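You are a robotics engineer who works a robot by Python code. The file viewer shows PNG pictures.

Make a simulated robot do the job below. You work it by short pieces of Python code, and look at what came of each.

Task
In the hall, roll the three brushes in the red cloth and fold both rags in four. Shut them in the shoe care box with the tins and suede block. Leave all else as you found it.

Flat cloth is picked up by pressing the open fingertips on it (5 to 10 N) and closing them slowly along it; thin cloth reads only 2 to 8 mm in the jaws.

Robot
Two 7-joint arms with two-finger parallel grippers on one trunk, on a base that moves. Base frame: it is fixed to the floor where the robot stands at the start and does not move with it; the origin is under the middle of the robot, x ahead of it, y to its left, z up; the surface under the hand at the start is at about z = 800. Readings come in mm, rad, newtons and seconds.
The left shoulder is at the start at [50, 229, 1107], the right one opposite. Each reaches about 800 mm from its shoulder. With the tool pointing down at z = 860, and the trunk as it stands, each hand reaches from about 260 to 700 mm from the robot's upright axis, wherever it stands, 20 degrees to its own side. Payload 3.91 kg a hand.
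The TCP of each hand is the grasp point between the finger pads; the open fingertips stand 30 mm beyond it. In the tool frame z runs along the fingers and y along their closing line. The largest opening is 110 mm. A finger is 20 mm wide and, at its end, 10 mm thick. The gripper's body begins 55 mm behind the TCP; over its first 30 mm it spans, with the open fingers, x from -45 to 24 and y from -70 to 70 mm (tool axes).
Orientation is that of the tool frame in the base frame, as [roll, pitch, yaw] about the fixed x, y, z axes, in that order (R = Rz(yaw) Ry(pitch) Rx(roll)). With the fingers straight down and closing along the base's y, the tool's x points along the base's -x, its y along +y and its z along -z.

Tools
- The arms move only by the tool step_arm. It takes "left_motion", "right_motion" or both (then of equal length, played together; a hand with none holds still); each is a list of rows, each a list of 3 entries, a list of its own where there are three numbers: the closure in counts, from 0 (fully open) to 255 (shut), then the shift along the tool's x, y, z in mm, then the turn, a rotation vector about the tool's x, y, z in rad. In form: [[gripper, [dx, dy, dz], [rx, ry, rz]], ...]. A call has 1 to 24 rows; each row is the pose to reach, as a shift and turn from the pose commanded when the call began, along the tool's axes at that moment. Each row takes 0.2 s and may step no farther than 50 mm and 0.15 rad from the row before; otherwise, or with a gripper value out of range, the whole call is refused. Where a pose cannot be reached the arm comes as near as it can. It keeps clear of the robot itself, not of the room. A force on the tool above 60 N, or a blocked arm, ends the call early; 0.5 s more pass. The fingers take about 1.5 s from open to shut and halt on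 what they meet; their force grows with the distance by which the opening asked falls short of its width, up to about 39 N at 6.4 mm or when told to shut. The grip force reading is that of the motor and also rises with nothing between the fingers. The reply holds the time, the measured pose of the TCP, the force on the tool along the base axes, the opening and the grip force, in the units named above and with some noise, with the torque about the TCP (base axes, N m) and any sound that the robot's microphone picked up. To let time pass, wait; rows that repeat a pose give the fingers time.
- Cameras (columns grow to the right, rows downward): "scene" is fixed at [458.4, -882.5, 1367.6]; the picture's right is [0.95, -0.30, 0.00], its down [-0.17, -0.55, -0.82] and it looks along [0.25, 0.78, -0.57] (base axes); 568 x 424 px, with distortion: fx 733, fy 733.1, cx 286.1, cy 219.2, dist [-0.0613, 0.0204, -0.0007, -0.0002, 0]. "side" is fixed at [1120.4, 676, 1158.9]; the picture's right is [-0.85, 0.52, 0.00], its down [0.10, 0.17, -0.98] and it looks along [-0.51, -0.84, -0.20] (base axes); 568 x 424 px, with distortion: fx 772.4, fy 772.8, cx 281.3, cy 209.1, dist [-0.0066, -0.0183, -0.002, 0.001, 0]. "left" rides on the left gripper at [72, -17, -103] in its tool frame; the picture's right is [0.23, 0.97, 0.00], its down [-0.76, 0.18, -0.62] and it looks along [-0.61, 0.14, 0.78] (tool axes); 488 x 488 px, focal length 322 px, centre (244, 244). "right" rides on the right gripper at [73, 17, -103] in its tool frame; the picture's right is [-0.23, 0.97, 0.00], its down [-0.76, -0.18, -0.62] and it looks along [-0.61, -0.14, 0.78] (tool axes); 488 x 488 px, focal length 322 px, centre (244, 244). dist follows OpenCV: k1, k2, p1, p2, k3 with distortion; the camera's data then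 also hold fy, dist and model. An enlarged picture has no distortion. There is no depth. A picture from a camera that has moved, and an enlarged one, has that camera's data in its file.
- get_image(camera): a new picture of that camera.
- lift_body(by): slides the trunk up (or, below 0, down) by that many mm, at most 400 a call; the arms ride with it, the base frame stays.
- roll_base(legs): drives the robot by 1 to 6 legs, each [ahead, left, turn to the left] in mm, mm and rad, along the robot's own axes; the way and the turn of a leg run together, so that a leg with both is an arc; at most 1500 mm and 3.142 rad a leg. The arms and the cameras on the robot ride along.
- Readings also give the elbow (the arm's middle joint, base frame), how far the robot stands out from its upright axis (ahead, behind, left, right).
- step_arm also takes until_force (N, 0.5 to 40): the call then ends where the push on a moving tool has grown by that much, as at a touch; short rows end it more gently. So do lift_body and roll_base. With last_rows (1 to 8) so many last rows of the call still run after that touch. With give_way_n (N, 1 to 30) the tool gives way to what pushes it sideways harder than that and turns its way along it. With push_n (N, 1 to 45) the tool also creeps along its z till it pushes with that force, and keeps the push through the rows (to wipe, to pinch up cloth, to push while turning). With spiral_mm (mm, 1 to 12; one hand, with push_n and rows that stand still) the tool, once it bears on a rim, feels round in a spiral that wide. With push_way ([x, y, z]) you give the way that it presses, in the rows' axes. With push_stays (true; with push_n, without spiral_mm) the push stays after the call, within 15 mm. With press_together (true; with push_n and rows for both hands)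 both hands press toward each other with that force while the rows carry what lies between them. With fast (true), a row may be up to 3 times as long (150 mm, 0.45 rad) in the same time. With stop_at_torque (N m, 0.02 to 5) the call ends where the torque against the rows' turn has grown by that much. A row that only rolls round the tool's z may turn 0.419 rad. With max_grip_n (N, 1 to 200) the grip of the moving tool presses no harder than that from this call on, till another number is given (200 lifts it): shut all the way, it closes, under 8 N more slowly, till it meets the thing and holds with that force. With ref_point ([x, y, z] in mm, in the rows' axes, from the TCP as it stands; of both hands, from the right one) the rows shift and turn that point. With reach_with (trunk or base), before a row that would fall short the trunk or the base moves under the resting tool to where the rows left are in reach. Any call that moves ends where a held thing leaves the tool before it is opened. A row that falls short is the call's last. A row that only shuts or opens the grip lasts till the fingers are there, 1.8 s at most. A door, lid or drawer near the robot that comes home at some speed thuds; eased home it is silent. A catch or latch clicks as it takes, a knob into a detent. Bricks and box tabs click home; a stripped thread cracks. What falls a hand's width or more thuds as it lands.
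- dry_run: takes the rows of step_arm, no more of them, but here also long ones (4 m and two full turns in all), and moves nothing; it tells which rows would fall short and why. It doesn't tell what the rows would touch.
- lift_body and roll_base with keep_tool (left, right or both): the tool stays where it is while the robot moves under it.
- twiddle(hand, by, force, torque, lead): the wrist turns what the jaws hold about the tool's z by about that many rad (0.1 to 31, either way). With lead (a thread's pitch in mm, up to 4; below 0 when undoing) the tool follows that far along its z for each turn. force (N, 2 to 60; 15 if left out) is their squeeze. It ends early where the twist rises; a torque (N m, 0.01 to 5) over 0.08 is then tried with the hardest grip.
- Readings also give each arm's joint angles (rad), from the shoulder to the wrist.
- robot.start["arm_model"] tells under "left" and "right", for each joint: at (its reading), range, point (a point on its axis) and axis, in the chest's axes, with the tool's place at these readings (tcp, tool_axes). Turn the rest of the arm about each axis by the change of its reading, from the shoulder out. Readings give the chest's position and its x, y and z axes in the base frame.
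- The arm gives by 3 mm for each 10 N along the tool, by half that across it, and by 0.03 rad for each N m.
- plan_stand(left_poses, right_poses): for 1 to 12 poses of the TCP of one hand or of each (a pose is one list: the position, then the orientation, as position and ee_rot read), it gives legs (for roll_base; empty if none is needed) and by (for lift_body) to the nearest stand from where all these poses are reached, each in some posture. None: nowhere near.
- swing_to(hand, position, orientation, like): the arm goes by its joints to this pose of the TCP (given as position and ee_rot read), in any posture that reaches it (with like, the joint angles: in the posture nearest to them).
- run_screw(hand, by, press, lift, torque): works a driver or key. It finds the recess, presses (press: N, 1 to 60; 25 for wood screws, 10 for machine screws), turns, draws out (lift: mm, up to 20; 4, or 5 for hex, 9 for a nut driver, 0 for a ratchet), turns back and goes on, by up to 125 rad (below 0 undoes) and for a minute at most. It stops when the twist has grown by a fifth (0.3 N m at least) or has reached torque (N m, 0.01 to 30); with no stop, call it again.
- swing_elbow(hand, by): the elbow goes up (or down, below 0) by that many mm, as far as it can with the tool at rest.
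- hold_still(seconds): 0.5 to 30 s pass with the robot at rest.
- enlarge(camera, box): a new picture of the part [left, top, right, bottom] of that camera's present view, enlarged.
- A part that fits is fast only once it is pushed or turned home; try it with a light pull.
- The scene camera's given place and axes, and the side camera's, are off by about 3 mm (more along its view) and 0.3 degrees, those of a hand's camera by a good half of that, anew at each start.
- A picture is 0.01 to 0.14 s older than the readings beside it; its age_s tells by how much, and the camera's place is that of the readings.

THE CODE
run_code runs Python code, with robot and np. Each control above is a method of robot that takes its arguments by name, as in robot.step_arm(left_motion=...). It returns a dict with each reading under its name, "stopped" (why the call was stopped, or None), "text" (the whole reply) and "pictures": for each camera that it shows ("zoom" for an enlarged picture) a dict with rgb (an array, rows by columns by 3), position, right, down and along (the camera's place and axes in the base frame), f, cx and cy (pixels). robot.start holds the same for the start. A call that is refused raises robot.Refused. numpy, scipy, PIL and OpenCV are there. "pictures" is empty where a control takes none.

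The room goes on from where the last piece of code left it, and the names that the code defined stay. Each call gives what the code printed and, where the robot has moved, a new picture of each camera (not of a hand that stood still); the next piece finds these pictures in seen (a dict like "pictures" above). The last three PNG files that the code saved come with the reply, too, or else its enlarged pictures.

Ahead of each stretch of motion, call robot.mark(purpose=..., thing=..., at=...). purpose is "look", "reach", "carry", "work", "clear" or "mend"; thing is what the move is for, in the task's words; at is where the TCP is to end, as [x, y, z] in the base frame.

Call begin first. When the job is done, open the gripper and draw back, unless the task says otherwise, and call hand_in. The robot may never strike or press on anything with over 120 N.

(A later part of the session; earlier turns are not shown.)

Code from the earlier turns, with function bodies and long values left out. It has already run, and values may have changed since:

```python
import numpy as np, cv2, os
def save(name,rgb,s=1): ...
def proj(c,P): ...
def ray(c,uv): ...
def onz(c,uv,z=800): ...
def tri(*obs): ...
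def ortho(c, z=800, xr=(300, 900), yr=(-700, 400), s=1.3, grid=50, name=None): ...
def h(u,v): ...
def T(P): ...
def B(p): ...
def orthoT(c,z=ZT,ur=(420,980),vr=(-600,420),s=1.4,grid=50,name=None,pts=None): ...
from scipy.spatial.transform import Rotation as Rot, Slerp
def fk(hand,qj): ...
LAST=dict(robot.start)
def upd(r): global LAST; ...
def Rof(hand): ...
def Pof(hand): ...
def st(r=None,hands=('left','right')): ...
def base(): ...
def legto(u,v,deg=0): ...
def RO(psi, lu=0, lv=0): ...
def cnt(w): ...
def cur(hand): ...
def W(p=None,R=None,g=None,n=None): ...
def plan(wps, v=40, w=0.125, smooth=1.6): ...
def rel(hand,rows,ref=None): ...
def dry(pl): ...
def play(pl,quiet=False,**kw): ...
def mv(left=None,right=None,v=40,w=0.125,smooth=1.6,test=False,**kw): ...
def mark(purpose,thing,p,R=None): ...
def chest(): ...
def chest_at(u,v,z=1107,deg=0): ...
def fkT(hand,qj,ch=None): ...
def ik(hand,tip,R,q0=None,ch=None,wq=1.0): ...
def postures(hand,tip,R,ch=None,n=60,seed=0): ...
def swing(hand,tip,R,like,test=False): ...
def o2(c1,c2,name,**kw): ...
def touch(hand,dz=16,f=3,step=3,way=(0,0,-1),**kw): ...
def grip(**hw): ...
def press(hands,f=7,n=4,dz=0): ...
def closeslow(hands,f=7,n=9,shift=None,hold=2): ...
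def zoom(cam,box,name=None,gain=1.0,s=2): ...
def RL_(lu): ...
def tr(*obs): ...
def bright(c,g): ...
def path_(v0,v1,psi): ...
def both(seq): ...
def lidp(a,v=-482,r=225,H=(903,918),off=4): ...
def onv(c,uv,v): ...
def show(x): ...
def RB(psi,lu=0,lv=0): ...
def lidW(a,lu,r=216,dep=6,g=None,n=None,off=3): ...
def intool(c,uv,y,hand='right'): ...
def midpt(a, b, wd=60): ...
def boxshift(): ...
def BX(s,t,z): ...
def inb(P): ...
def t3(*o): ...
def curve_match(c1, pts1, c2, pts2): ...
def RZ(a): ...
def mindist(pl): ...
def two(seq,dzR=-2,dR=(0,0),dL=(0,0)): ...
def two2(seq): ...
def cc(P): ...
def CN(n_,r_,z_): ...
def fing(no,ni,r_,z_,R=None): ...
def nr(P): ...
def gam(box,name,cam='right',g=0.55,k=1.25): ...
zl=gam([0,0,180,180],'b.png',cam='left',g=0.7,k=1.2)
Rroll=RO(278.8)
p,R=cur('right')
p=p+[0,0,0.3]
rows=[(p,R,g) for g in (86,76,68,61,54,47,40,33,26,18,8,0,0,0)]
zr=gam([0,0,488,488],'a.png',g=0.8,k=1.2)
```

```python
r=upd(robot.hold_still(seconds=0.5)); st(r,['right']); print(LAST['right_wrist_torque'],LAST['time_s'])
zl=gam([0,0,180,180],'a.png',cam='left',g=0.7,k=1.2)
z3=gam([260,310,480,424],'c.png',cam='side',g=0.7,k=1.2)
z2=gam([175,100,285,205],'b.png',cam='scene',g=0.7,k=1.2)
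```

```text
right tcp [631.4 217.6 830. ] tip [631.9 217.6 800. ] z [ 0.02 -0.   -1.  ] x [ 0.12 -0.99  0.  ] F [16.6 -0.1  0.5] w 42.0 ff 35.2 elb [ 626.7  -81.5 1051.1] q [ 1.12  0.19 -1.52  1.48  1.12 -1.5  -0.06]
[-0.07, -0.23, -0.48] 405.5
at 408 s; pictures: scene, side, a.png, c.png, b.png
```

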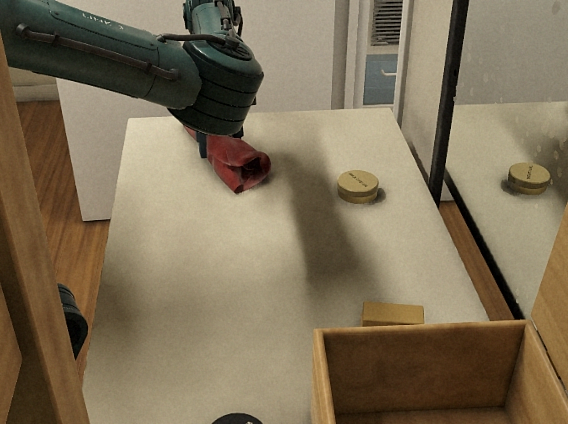

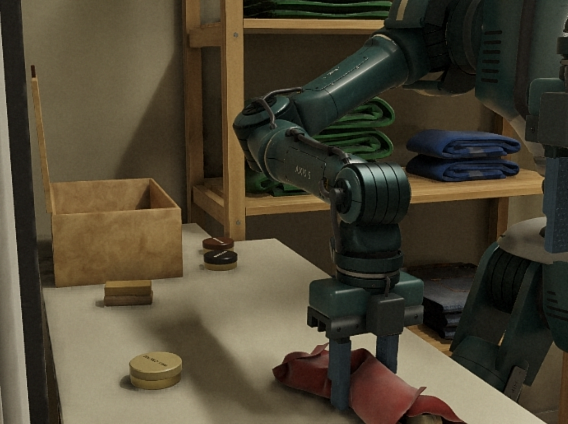

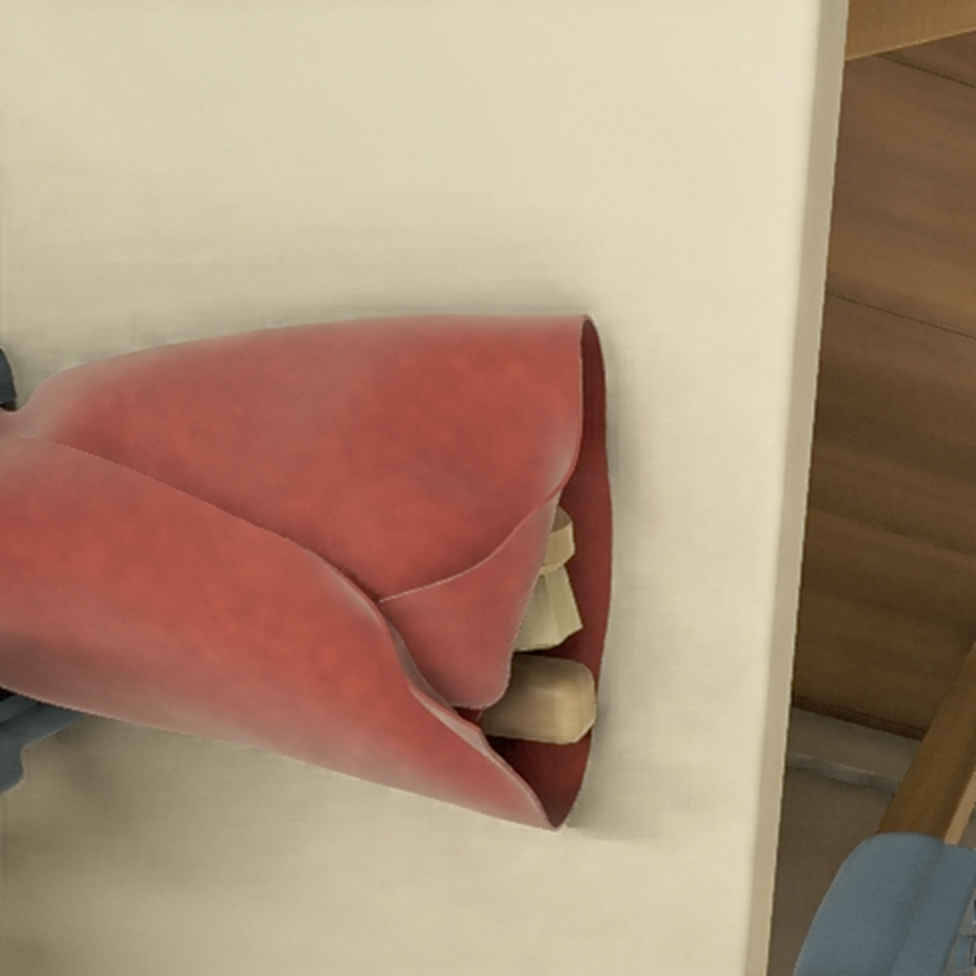

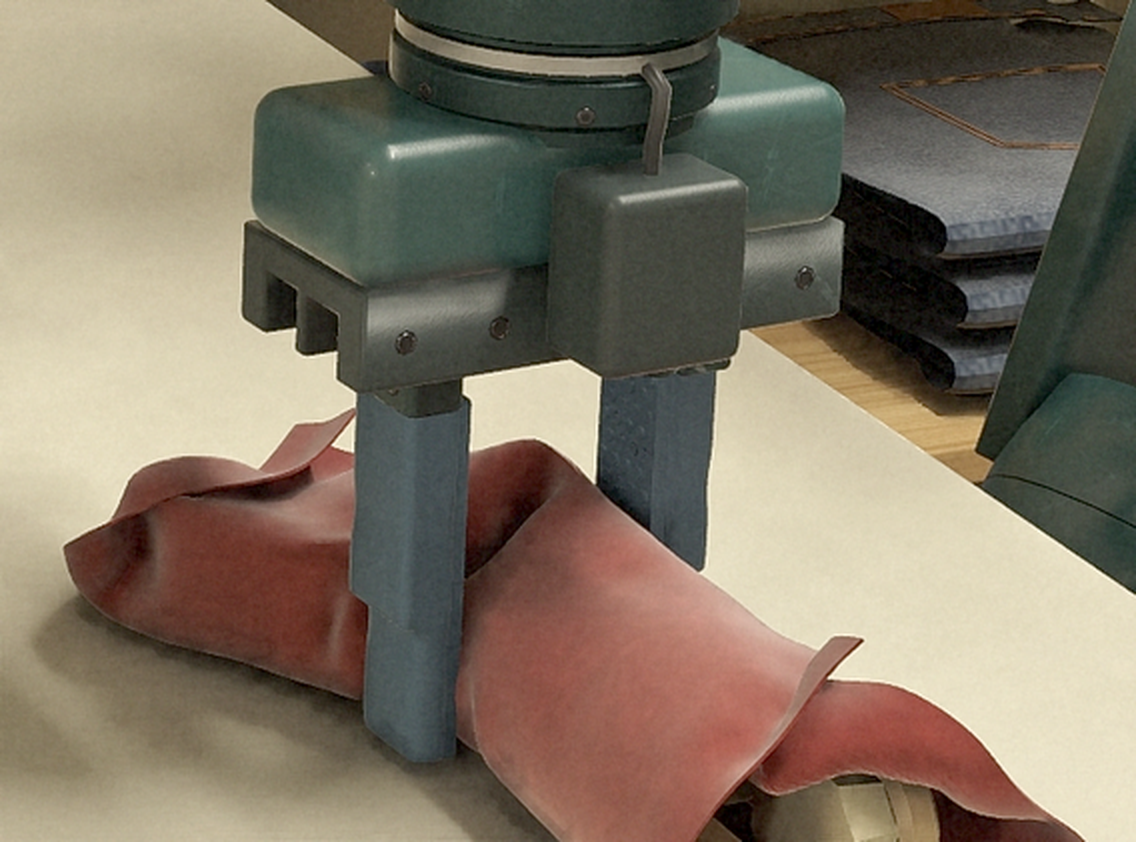

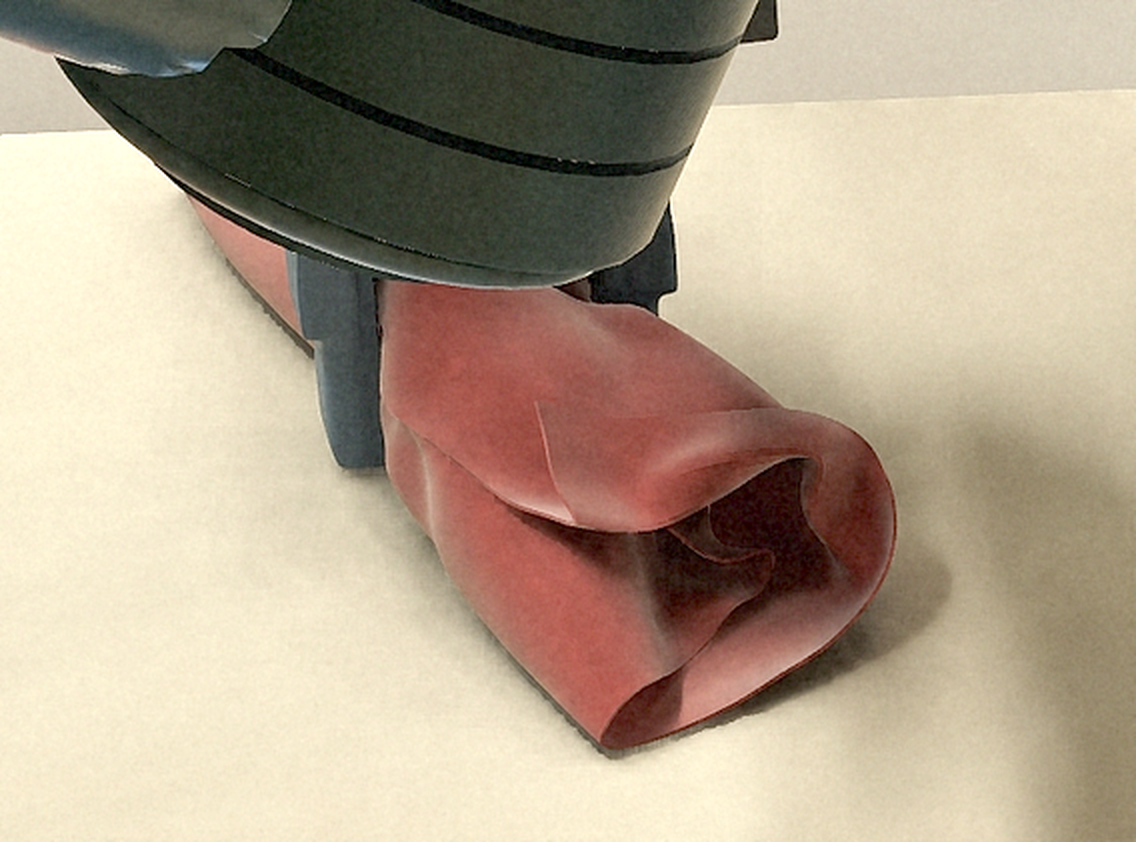

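```python
mark('carry','red cloth roll',BX(45,0,825))
p,R=cur('right')
r=mv(right=[W(p+[0,0,14])],v=2.5,smooth=1.2)
print(LAST['right_wrist_torque'],LAST['time_s'])
z3=gam([260,300,480,424],'c.png',cam='side',g=0.7,k=1.2)
zl=gam([0,0,180,180],'a.png',cam='left',g=0.7,k=1.2)
z2=gam([175,100,285,205],'b.png',cam='scene',g=0.7,k=1.2)
```

```text
right tcp [632.8 217.  844. ] tip [633.4 216.9 814. ] z [ 0.02 -0.   -1.  ] x [ 0.12 -0.99  0.  ] F [18.   0.  -0.8] w 42.0 ff 35.7 elb [ 630.2  -82.8 1056.8] q [ 1.14  0.2  -1.5   1.5   1.13 -1.53 -0.06]
  > right joints allow a turn about the tool's z of: [3.665, -2.967]
[-0.09, -0.24, -0.46] 410.7
at 413 s; pictures: scene, right, side, c.png, a.png, b.png
```

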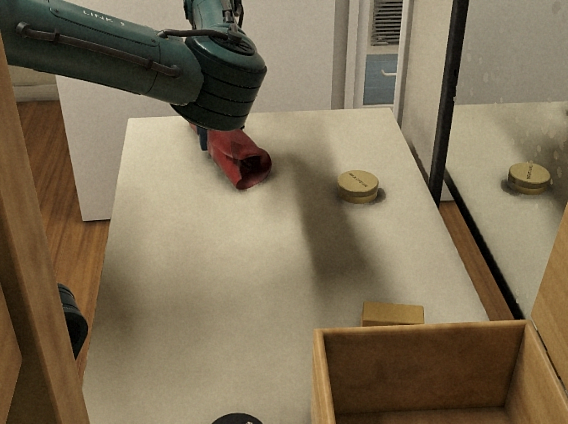

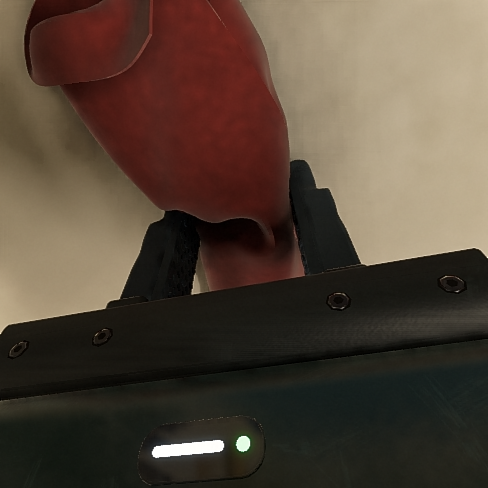

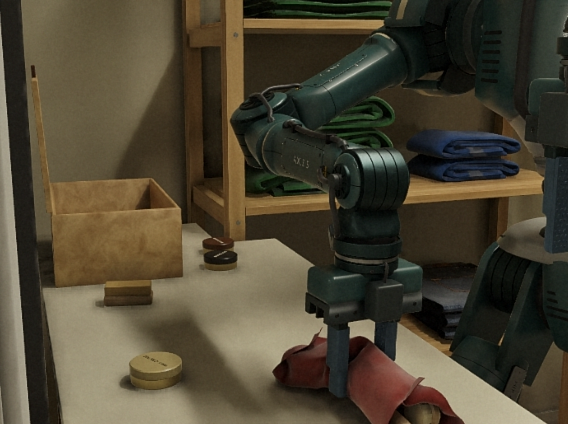

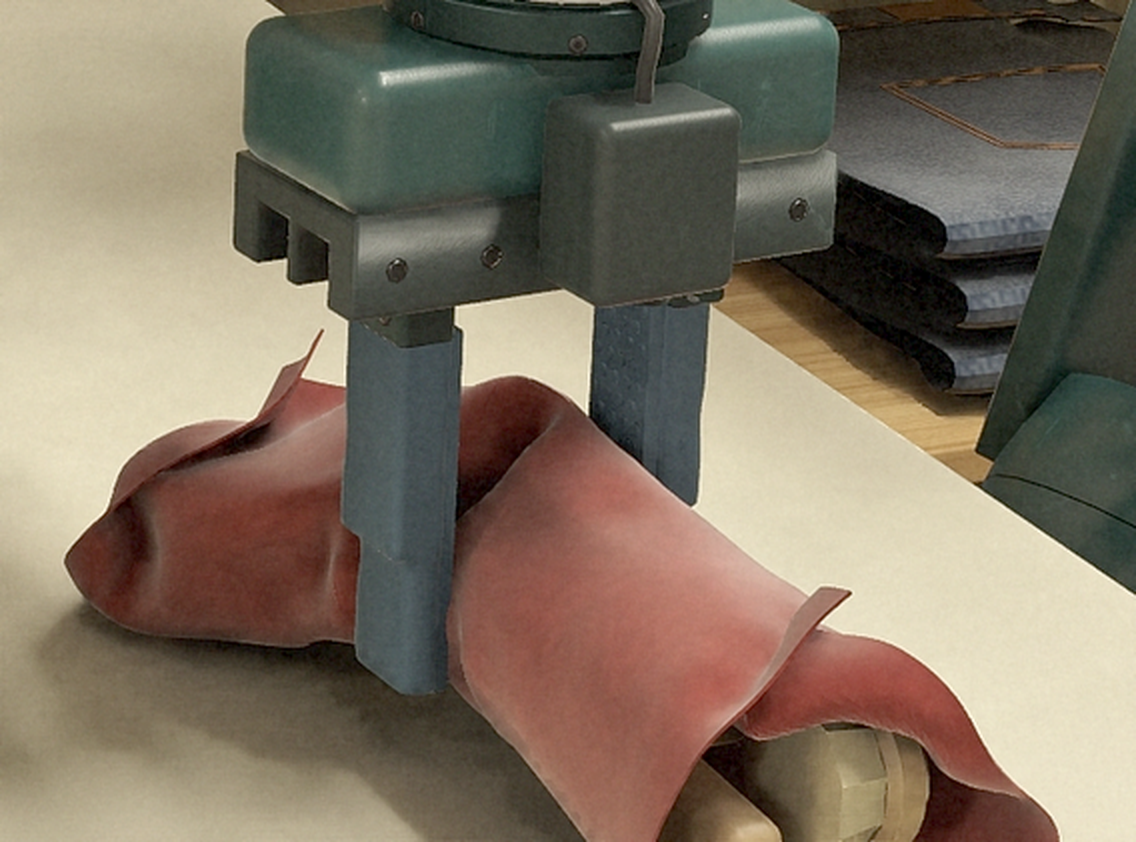

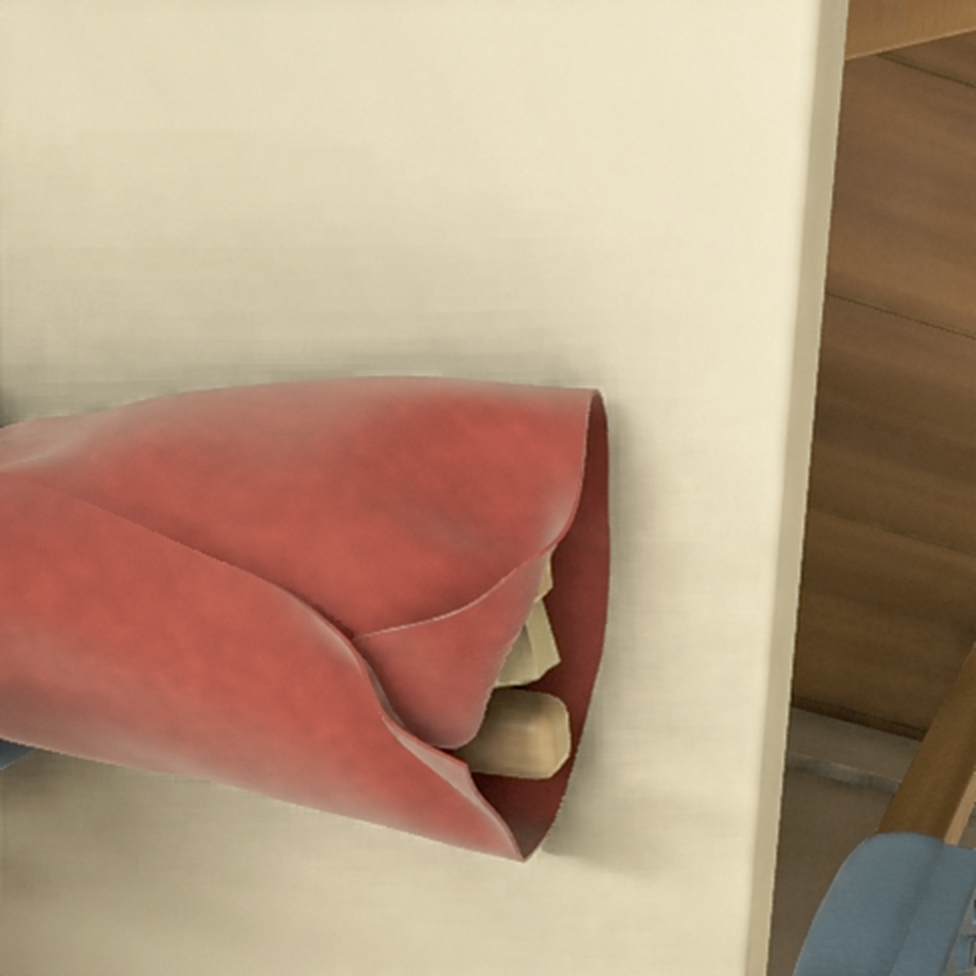

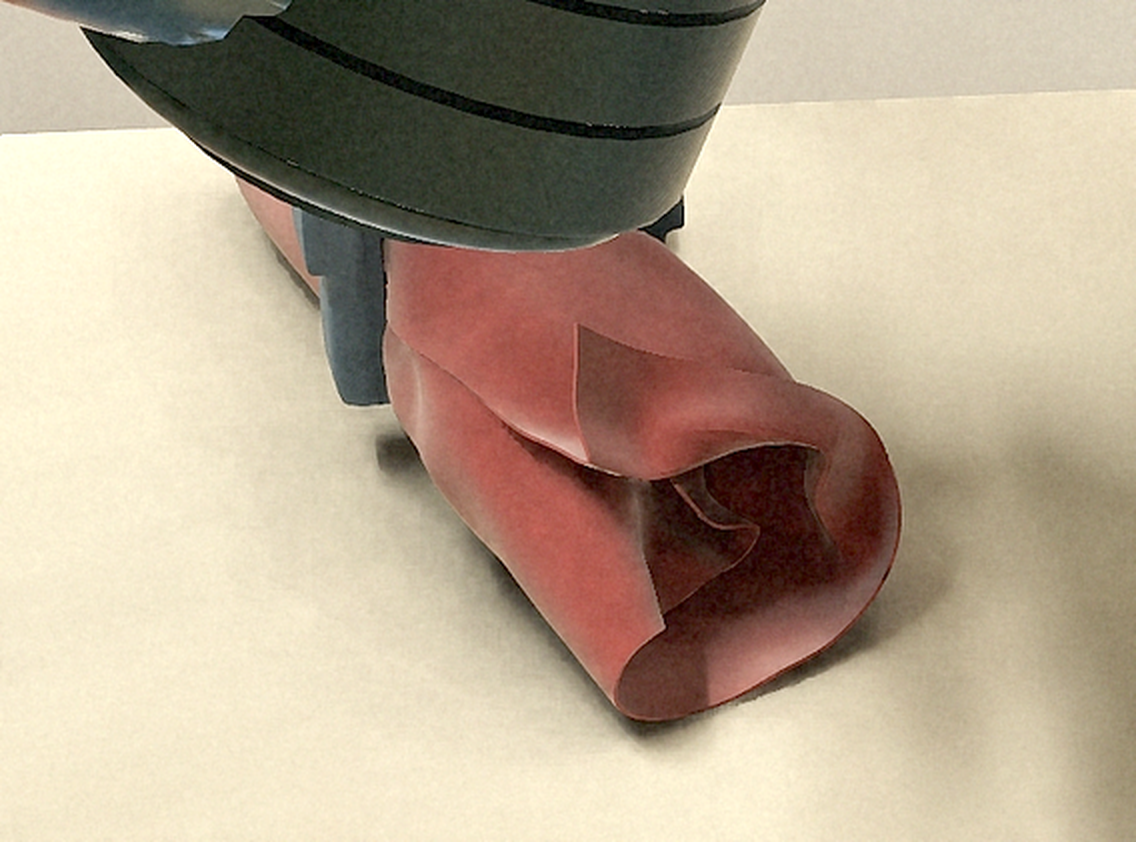

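```python
p,R=cur('right')
r=mv(right=[W(p+[0,0,36])],v=6,smooth=1.6)
print(LAST['right_wrist_torque'],LAST['time_s'])
z3=gam([250,270,470,424],'c.png',cam='side',g=0.7,k=1.2)
zl=gam([0,0,180,180],'a.png',cam='left',g=0.7,k=1.2)
z2=gam([175,100,285,205],'b.png',cam='scene',g=0.7,k=1.2)
```

```text
right tcp [633.2 217.3 878.9] tip [633.6 217.2 848.9] z [ 0.02 -0.   -1.  ] x [ 0.12 -0.99  0.  ] F [17.8  0.3 -0.7] w 42.0 ff 34.8 elb [ 636.2  -82.5 1070.9] q [ 1.19  0.21 -1.46  1.54  1.18 -1.6  -0.04]
  > right joints allow a turn about the tool's z of: [3.316, -2.967]
[-0.12, -0.18, -0.47] 419.8
at 422 s; pictures: scene, right, side, c.png, a.png, b.png
```

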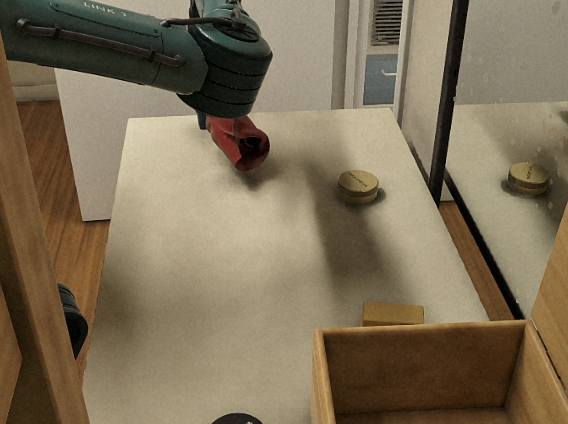

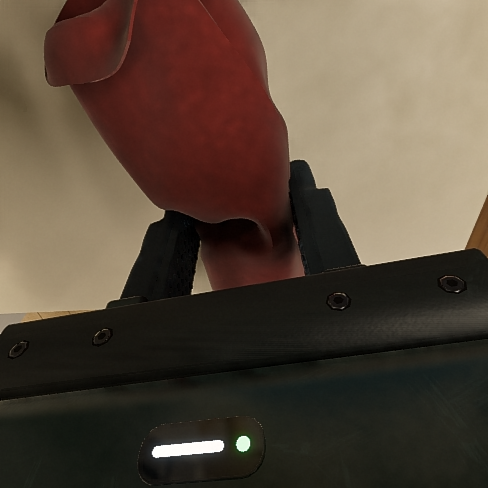

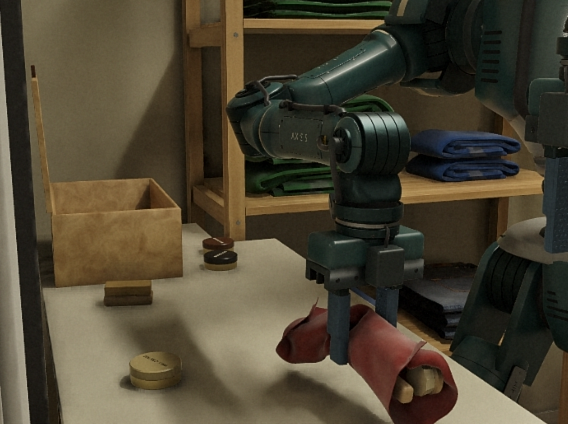

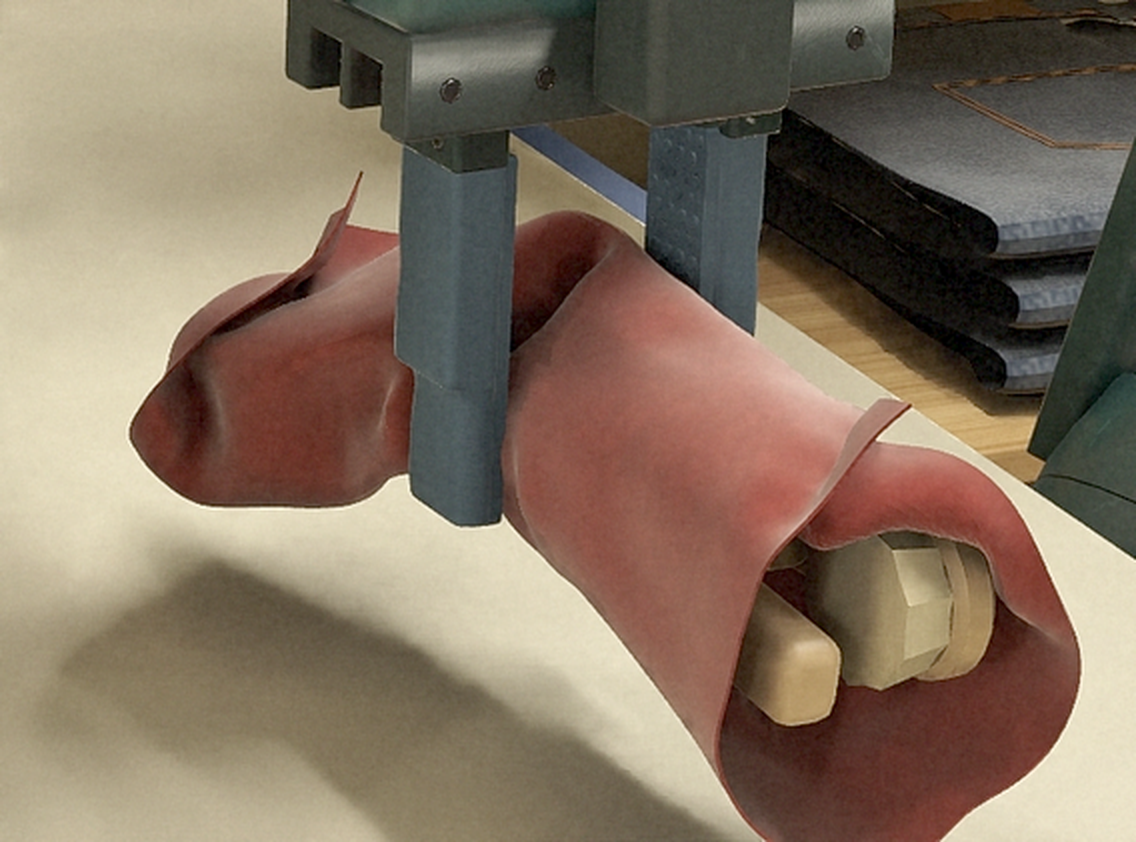

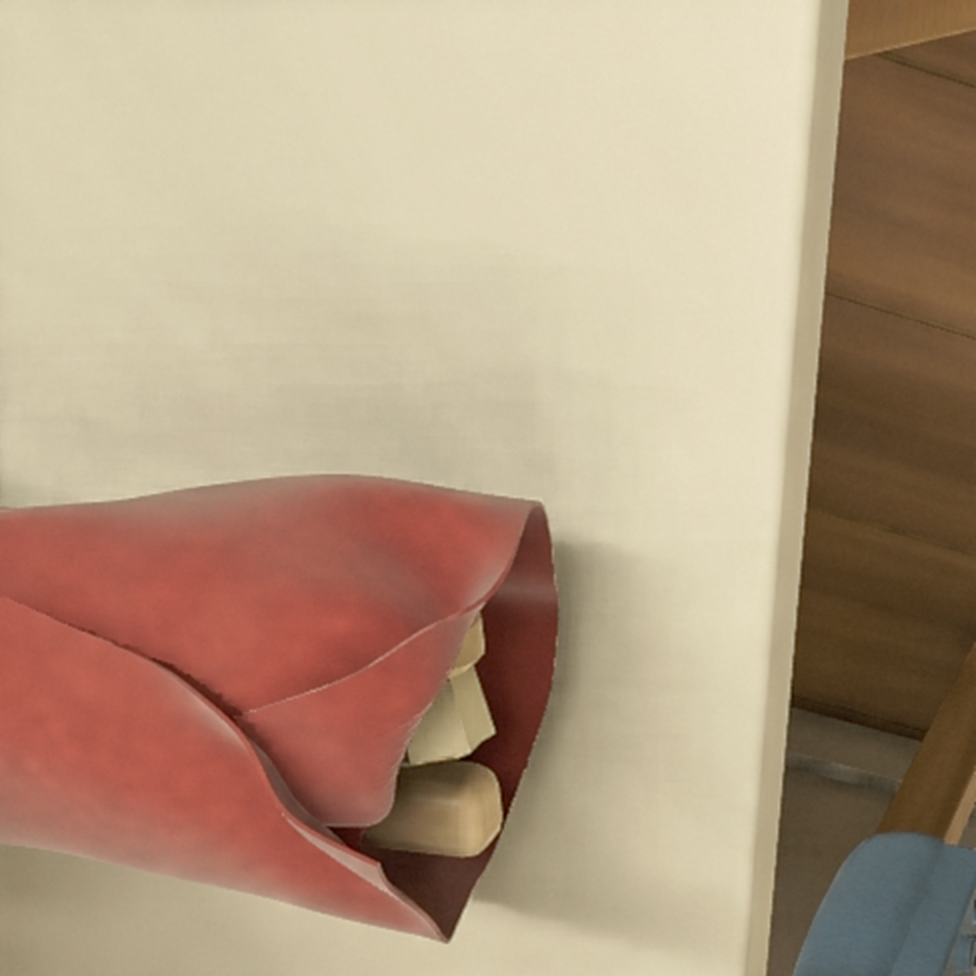

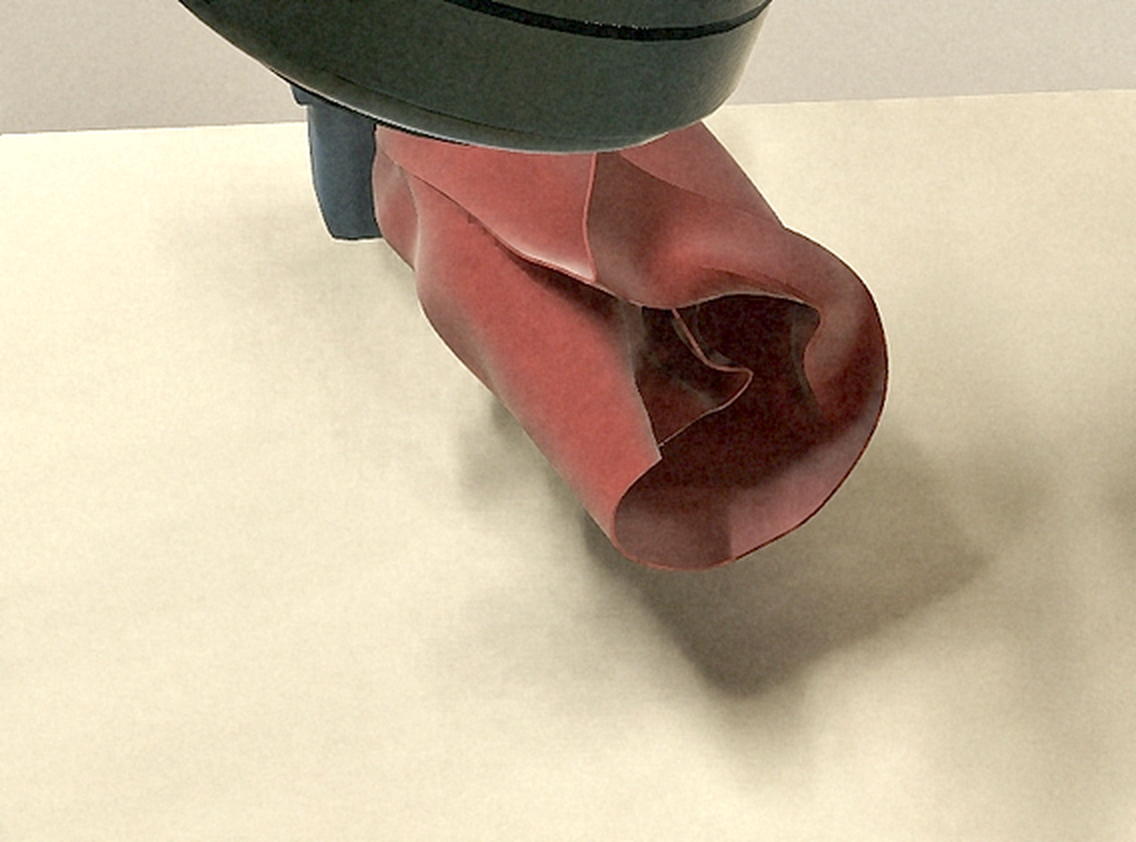

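```python
p,R=cur('right')
def tl(P): return (R.T@(np.asarray(P)-p)).round(1)
for name,o in [('handle end',((zl,h(490,815)),(z3,h(808,685)))),('tan head',((zl,h(494,733)),(z3,h(950,603)))),('L near',((zl,h(541,503)),(z3,h(1078,680)))),('L far',((zl,h(448,938)),(z3,h(720,765)))),('L flap tip',((zl,h(283,812)),(z3,h(910,407)))),('R far',((z2,h(887,370)),(z3,h(131,430)))),('R flap',((z2,h(594,279)),(z3,h(345,228))))]:
    P,e=t3(*o); print(name,P,'tool',tl(P),e)
for a in [(615,510),(690,570),(810,520)]:
    for z_ in (825,840): print(a,z_,tl(T(onz(z2,h(*a),z_))))
```

```text
handle end [633.8 328.9 858.3] tool [-110.8  -14.2   -9.7] [3.8 3.8]
tan head [611.3 336.  873.7] tool [-120.5    7.1  -25.5] [3.1 3.1]
L near [583.  335.5 854.2] tool [-123.6   35.5   -6.5] [4.5 4.5]
L far [655.8 325.3 851.5] tool [-104.5  -35.4   -2.6] [4.4 4.4]
L flap tip [613.7 320.9 905.4] tool [-105.1    6.   -57.1] [1.1 1.1]
R far [699.5 150.8 850.2] tool [ 74.1 -57.1  -0. ] [0.4 0.4]
R flap [646.1 133.  881.9] tool [ 85.3  -2.4 -32.5] [2.1 2.1]
(615, 510) 825 [69.7 -7.5 24.4]
(615, 510) 840 [94.9 -4.1  9.4]
(690, 570) 825 [ 93.3 -17.   24.6]
(690, 570) 840 [117.7 -13.4   9.7]
(810, 520) 825 [ 81.  -41.2  25. ]
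(810, 520) 840 [105.9 -36.9  10. ]
at 422 s; pictures: none, as the robot has not moved
```

```python
wc=[W([660,150,930],RO(275)),W([730,-80,985],RO(270,3)),W([790,-300,990],RB(268,5)),W(BX(16,-22,985),RB(267,5))]
pl=plan(dict(right=wc),v=32,smooth=3)
dry(pl)
q=np.array(LAST['right_joint angles'])
for p,R,g in pl['right'][::3]+[pl['right'][-1],(BX(25,-26,900),RB(267,5),0),(BX(30,-28,822),RB(267,5),0)]:
    q,e,el=ik('right',p,R,q,wq=0.3); _,_,pts=fkT('right',q); print(p.round(),q.round(2),round(e,1),pts[3].round(),pts[5].round())
```

```text
27 rows; dry: every row is in reach
[635. 213. 854.] [ 1.19  0.22 -1.45  1.56  1.19 -1.6  -0.04] 0.0 [ 639.  -87. 1072.] [ 632.  214. 1074.]
[653. 167. 907.] [ 1.26  0.37 -1.37  1.71  1.29 -1.69 -0.04] 0.0 [ 651. -132. 1096.] [ 652.  167. 1127.]
[679.  88. 945.] [ 1.3   0.62 -1.29  1.87  1.37 -1.74 -0.09] 0.0 [ 648. -208. 1117.] [ 676.   88. 1165.]
[706.  -1. 966.] [ 1.3   0.9  -1.23  1.97  1.43 -1.74 -0.23] 0.0 [ 621. -287. 1134.] [ 6.980e+02 -1.000e+00  1.186e+03]
[733. -91. 984.] [ 1.3   1.15 -1.18  1.97  1.48 -1.72 -0.44] 0.0 [ 577. -350. 1153.] [ 721.  -91. 1203.]
[ 758. -183.  987.] [ 1.29  1.36 -1.17  1.88  1.5  -1.66 -0.7 ] 0.0 [ 531. -392. 1167.] [ 743. -183. 1207.]
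[ 783. -275.  989.] [ 1.27  1.49 -1.17  1.69  1.51 -1.61 -0.96] 0.0 [ 499. -412. 1178.] [ 765. -275. 1209.]
[ 799. -369.  988.] [ 1.27  1.54 -1.18  1.43  1.52 -1.57 -1.25] 0.0 [ 485. -419. 1182.] [ 780. -368. 1207.]
[ 811. -457.  986.] [ 1.28  1.5  -1.17  1.09  1.5  -1.57 -1.55] 0.0 [ 495. -413. 1179.] [ 792. -457. 1205.]
[ 814. -480.  985.] [ 1.3   1.47 -1.16  0.97  1.48 -1.58 -1.64] 0.0 [ 504. -409. 1177.] [ 795. -479. 1204.]
[ 823. -484.  900.] [ 1.12  1.4  -1.23  0.86  1.6  -1.35 -1.69] 0.0 [ 517. -400. 1158.] [ 804. -483. 1119.]
[ 828. -486.  822.] [ 0.97  1.26 -1.24  0.65  1.69 -1.2  -1.8 ] 0.0 [ 541. -378. 1125.] [ 809. -485. 1041.]
at 427 s; pictures: scene, side
```

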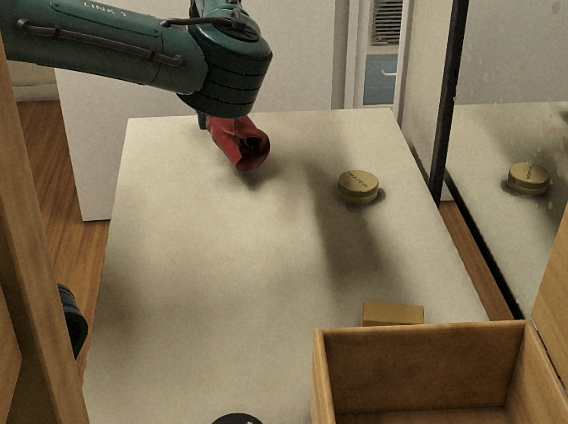

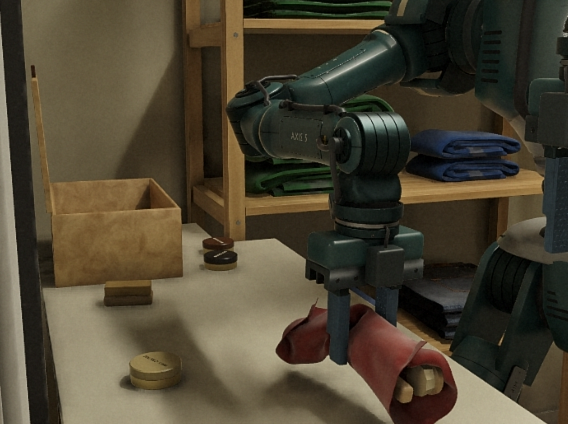

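```python
mark('carry','red cloth roll',BX(28,-28,822))
pl=plan(dict(right=wc),v=32,smooth=3)
r=play(pl)
print(inb(cur('right')[0]),LAST['right_wrist_torque'])
z3=gam([0,90,250,270],'c.png',cam='side',g=0.7,k=1.2)
zr=gam([0,0,488,488],'a.png',g=0.6,k=1.2)
```

```text
right tcp [ 828.8 -471.9 1009.5] tip [ 831.3 -471.8  979.6] z [ 0.08  0.   -1.  ] x [-0.08 -1.   -0.01] F [15.3  0.3 -1.1] w 42.0 ff 34.9 elb [ 521.9 -397.3 1172.2] q [ 1.31  1.39 -1.14  0.88  1.44 -1.59 -1.68]
  > right joints allow a turn about the tool's z of: [4.712, -1.222]
[ 32.9 -13.4 979.6] [-0.08, -0.14, -0.41]
at 436 s; pictures: scene, right, side, c.png, a.png
```

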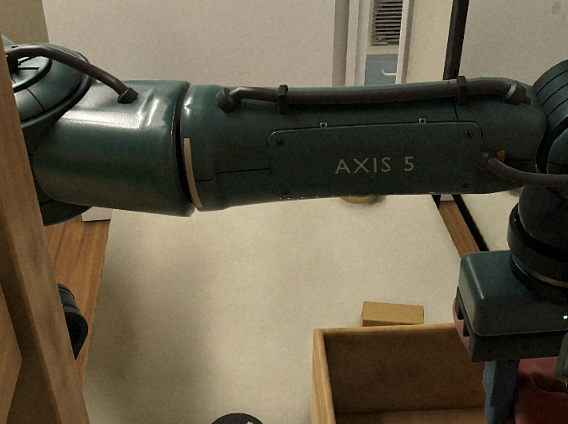

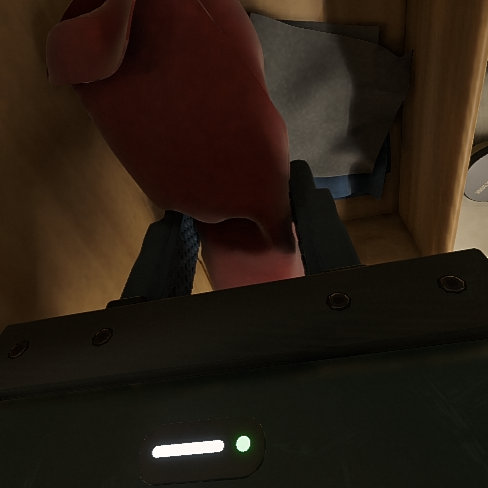

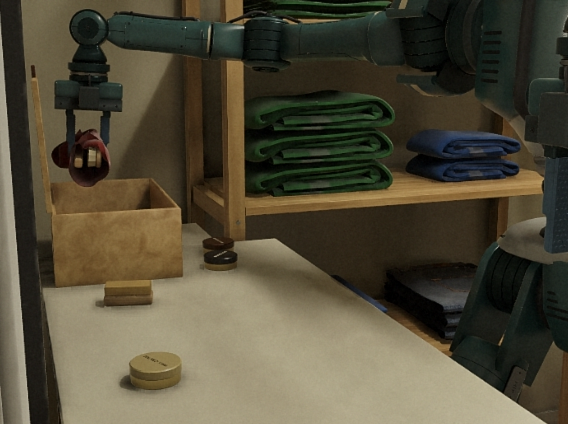

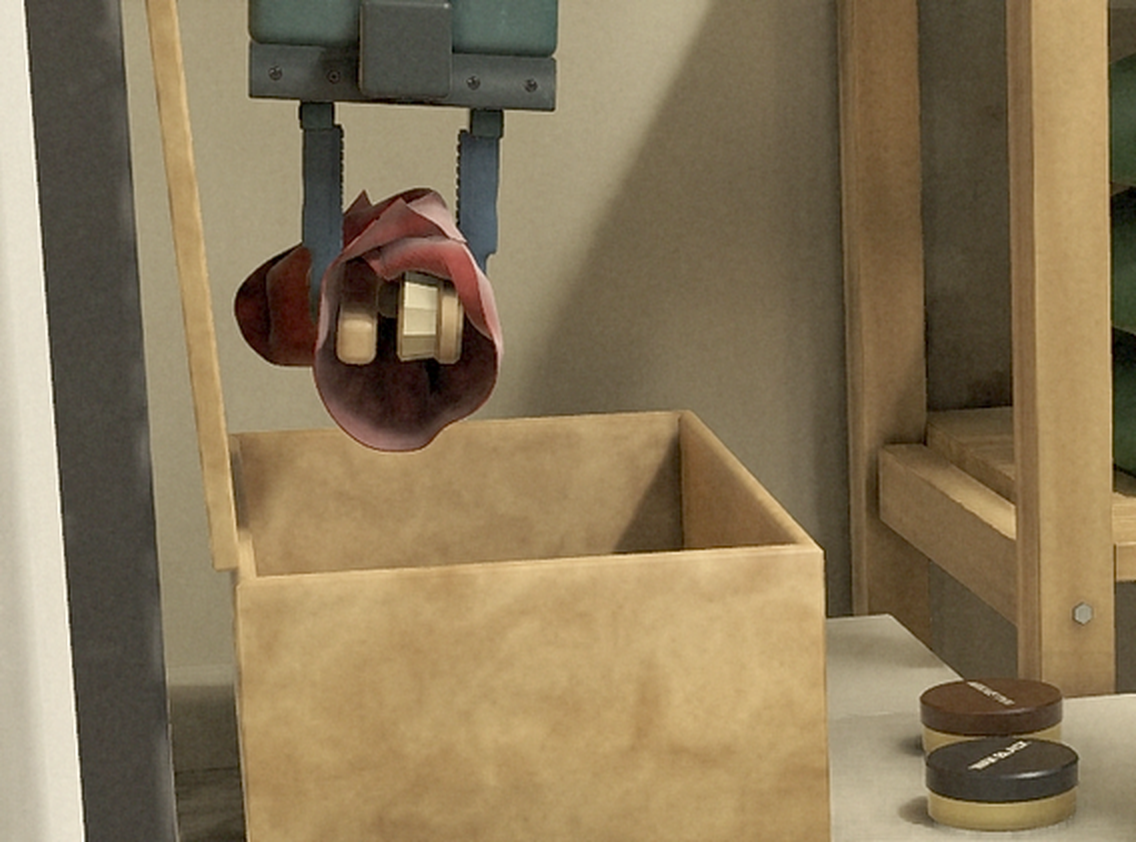

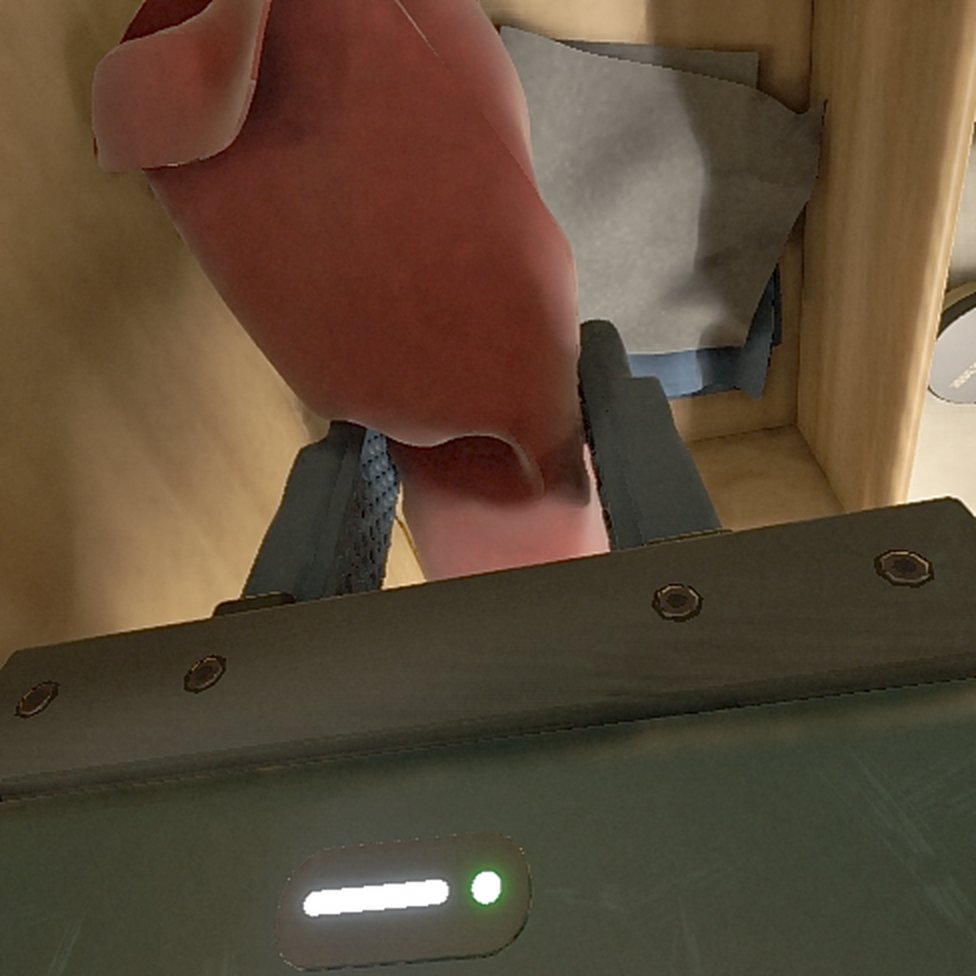

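```python
print(r['text'])
p,R=cur('right'); print(inb(p),Rot.from_matrix(RB(267,5).T@R).as_rotvec().round(3))
```

```text
time_s: 434.7
left_position: [638.7, 329.6, 1034.1]
left_ee_rot: [-3.138, 0.0, 2.967]
left_force: [-0.2, -0.1, 0.4]
left_wrist_torque: [0.01, -0.03, 0.0]
left_grip_width: 59.5
left_finger_force: 0.1
left_joint angles: [1.805, 0.991, -1.735, 1.871, -1.436, 1.562, -2.581]
left_elbow: [401.1, 516.9, 1224.0]
right_position: [712.6, -633.9, 1009.5]
right_ee_rot: [-3.059, 0.009, -1.859]
right_force: [15.0, -2.9, -1.1]
right_wrist_torque: [-0.08, -0.14, -0.41]
right_grip_width: 42.0
right_finger_force: 34.9
right_joint angles: [1.306, 1.391, -1.138, 0.88, 1.442, -1.59, -1.677]
right_elbow: [427.9, -497.1, 1172.2]
right joints allow a turn about the tool's z of: [4.712, -1.222]
trunk travel left (down, up): [-404.0, 99.0]
robot x, y, heading: [235.2, 10.4, 0.138]
stands out: [490.0, 300.0, 540.0, 780.0]
chest position: [237.1, 12.5, 1183.5]
chest axes: [[0.9911, 0.1331, -0.0018], [-0.1331, 0.9911, 0.0007], [0.0018, -0.0005, 1.0]]
[ 32.9 -13.4 979.6] [-0.005 -0.006 -0.017]
at 436 s; pictures: none, as the robot has not moved
```

```python
Rp=RB(266,7)
r=mv(right=[W(BX(19,-24,945),Rp),W(BX(20,-26,885)),W(BX(29,-28,848))],v=14)
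print(inb(cur('right')[0]),LAST['right_wrist_torque'])
zr=gam([0,0,488,488],'a.png',g=0.55,k=1.25)
z2=gam([300,250,568,424],'b.png',cam='scene',g=0.6,k=1.2)
```

```text
right tcp [ 821.6 -485.9  879.2] tip [ 825.3 -486.   849.4] z [ 0.12 -0.   -0.99] x [-0.11 -0.99 -0.01] F [14.5  0.2 -0.7] w 42.0 ff 34.3 elb [ 519.8 -395.6 1143. ] q [ 0.98  1.36 -1.23  0.81  1.69 -1.19 -1.71]
  > right joints allow a turn about the tool's z of: [4.712, -1.222]
[ 27.5 -27.8 849.4] [-0.04, -0.11, -0.41]
at 446 s; pictures: scene, right, side, a.png, b.png
```

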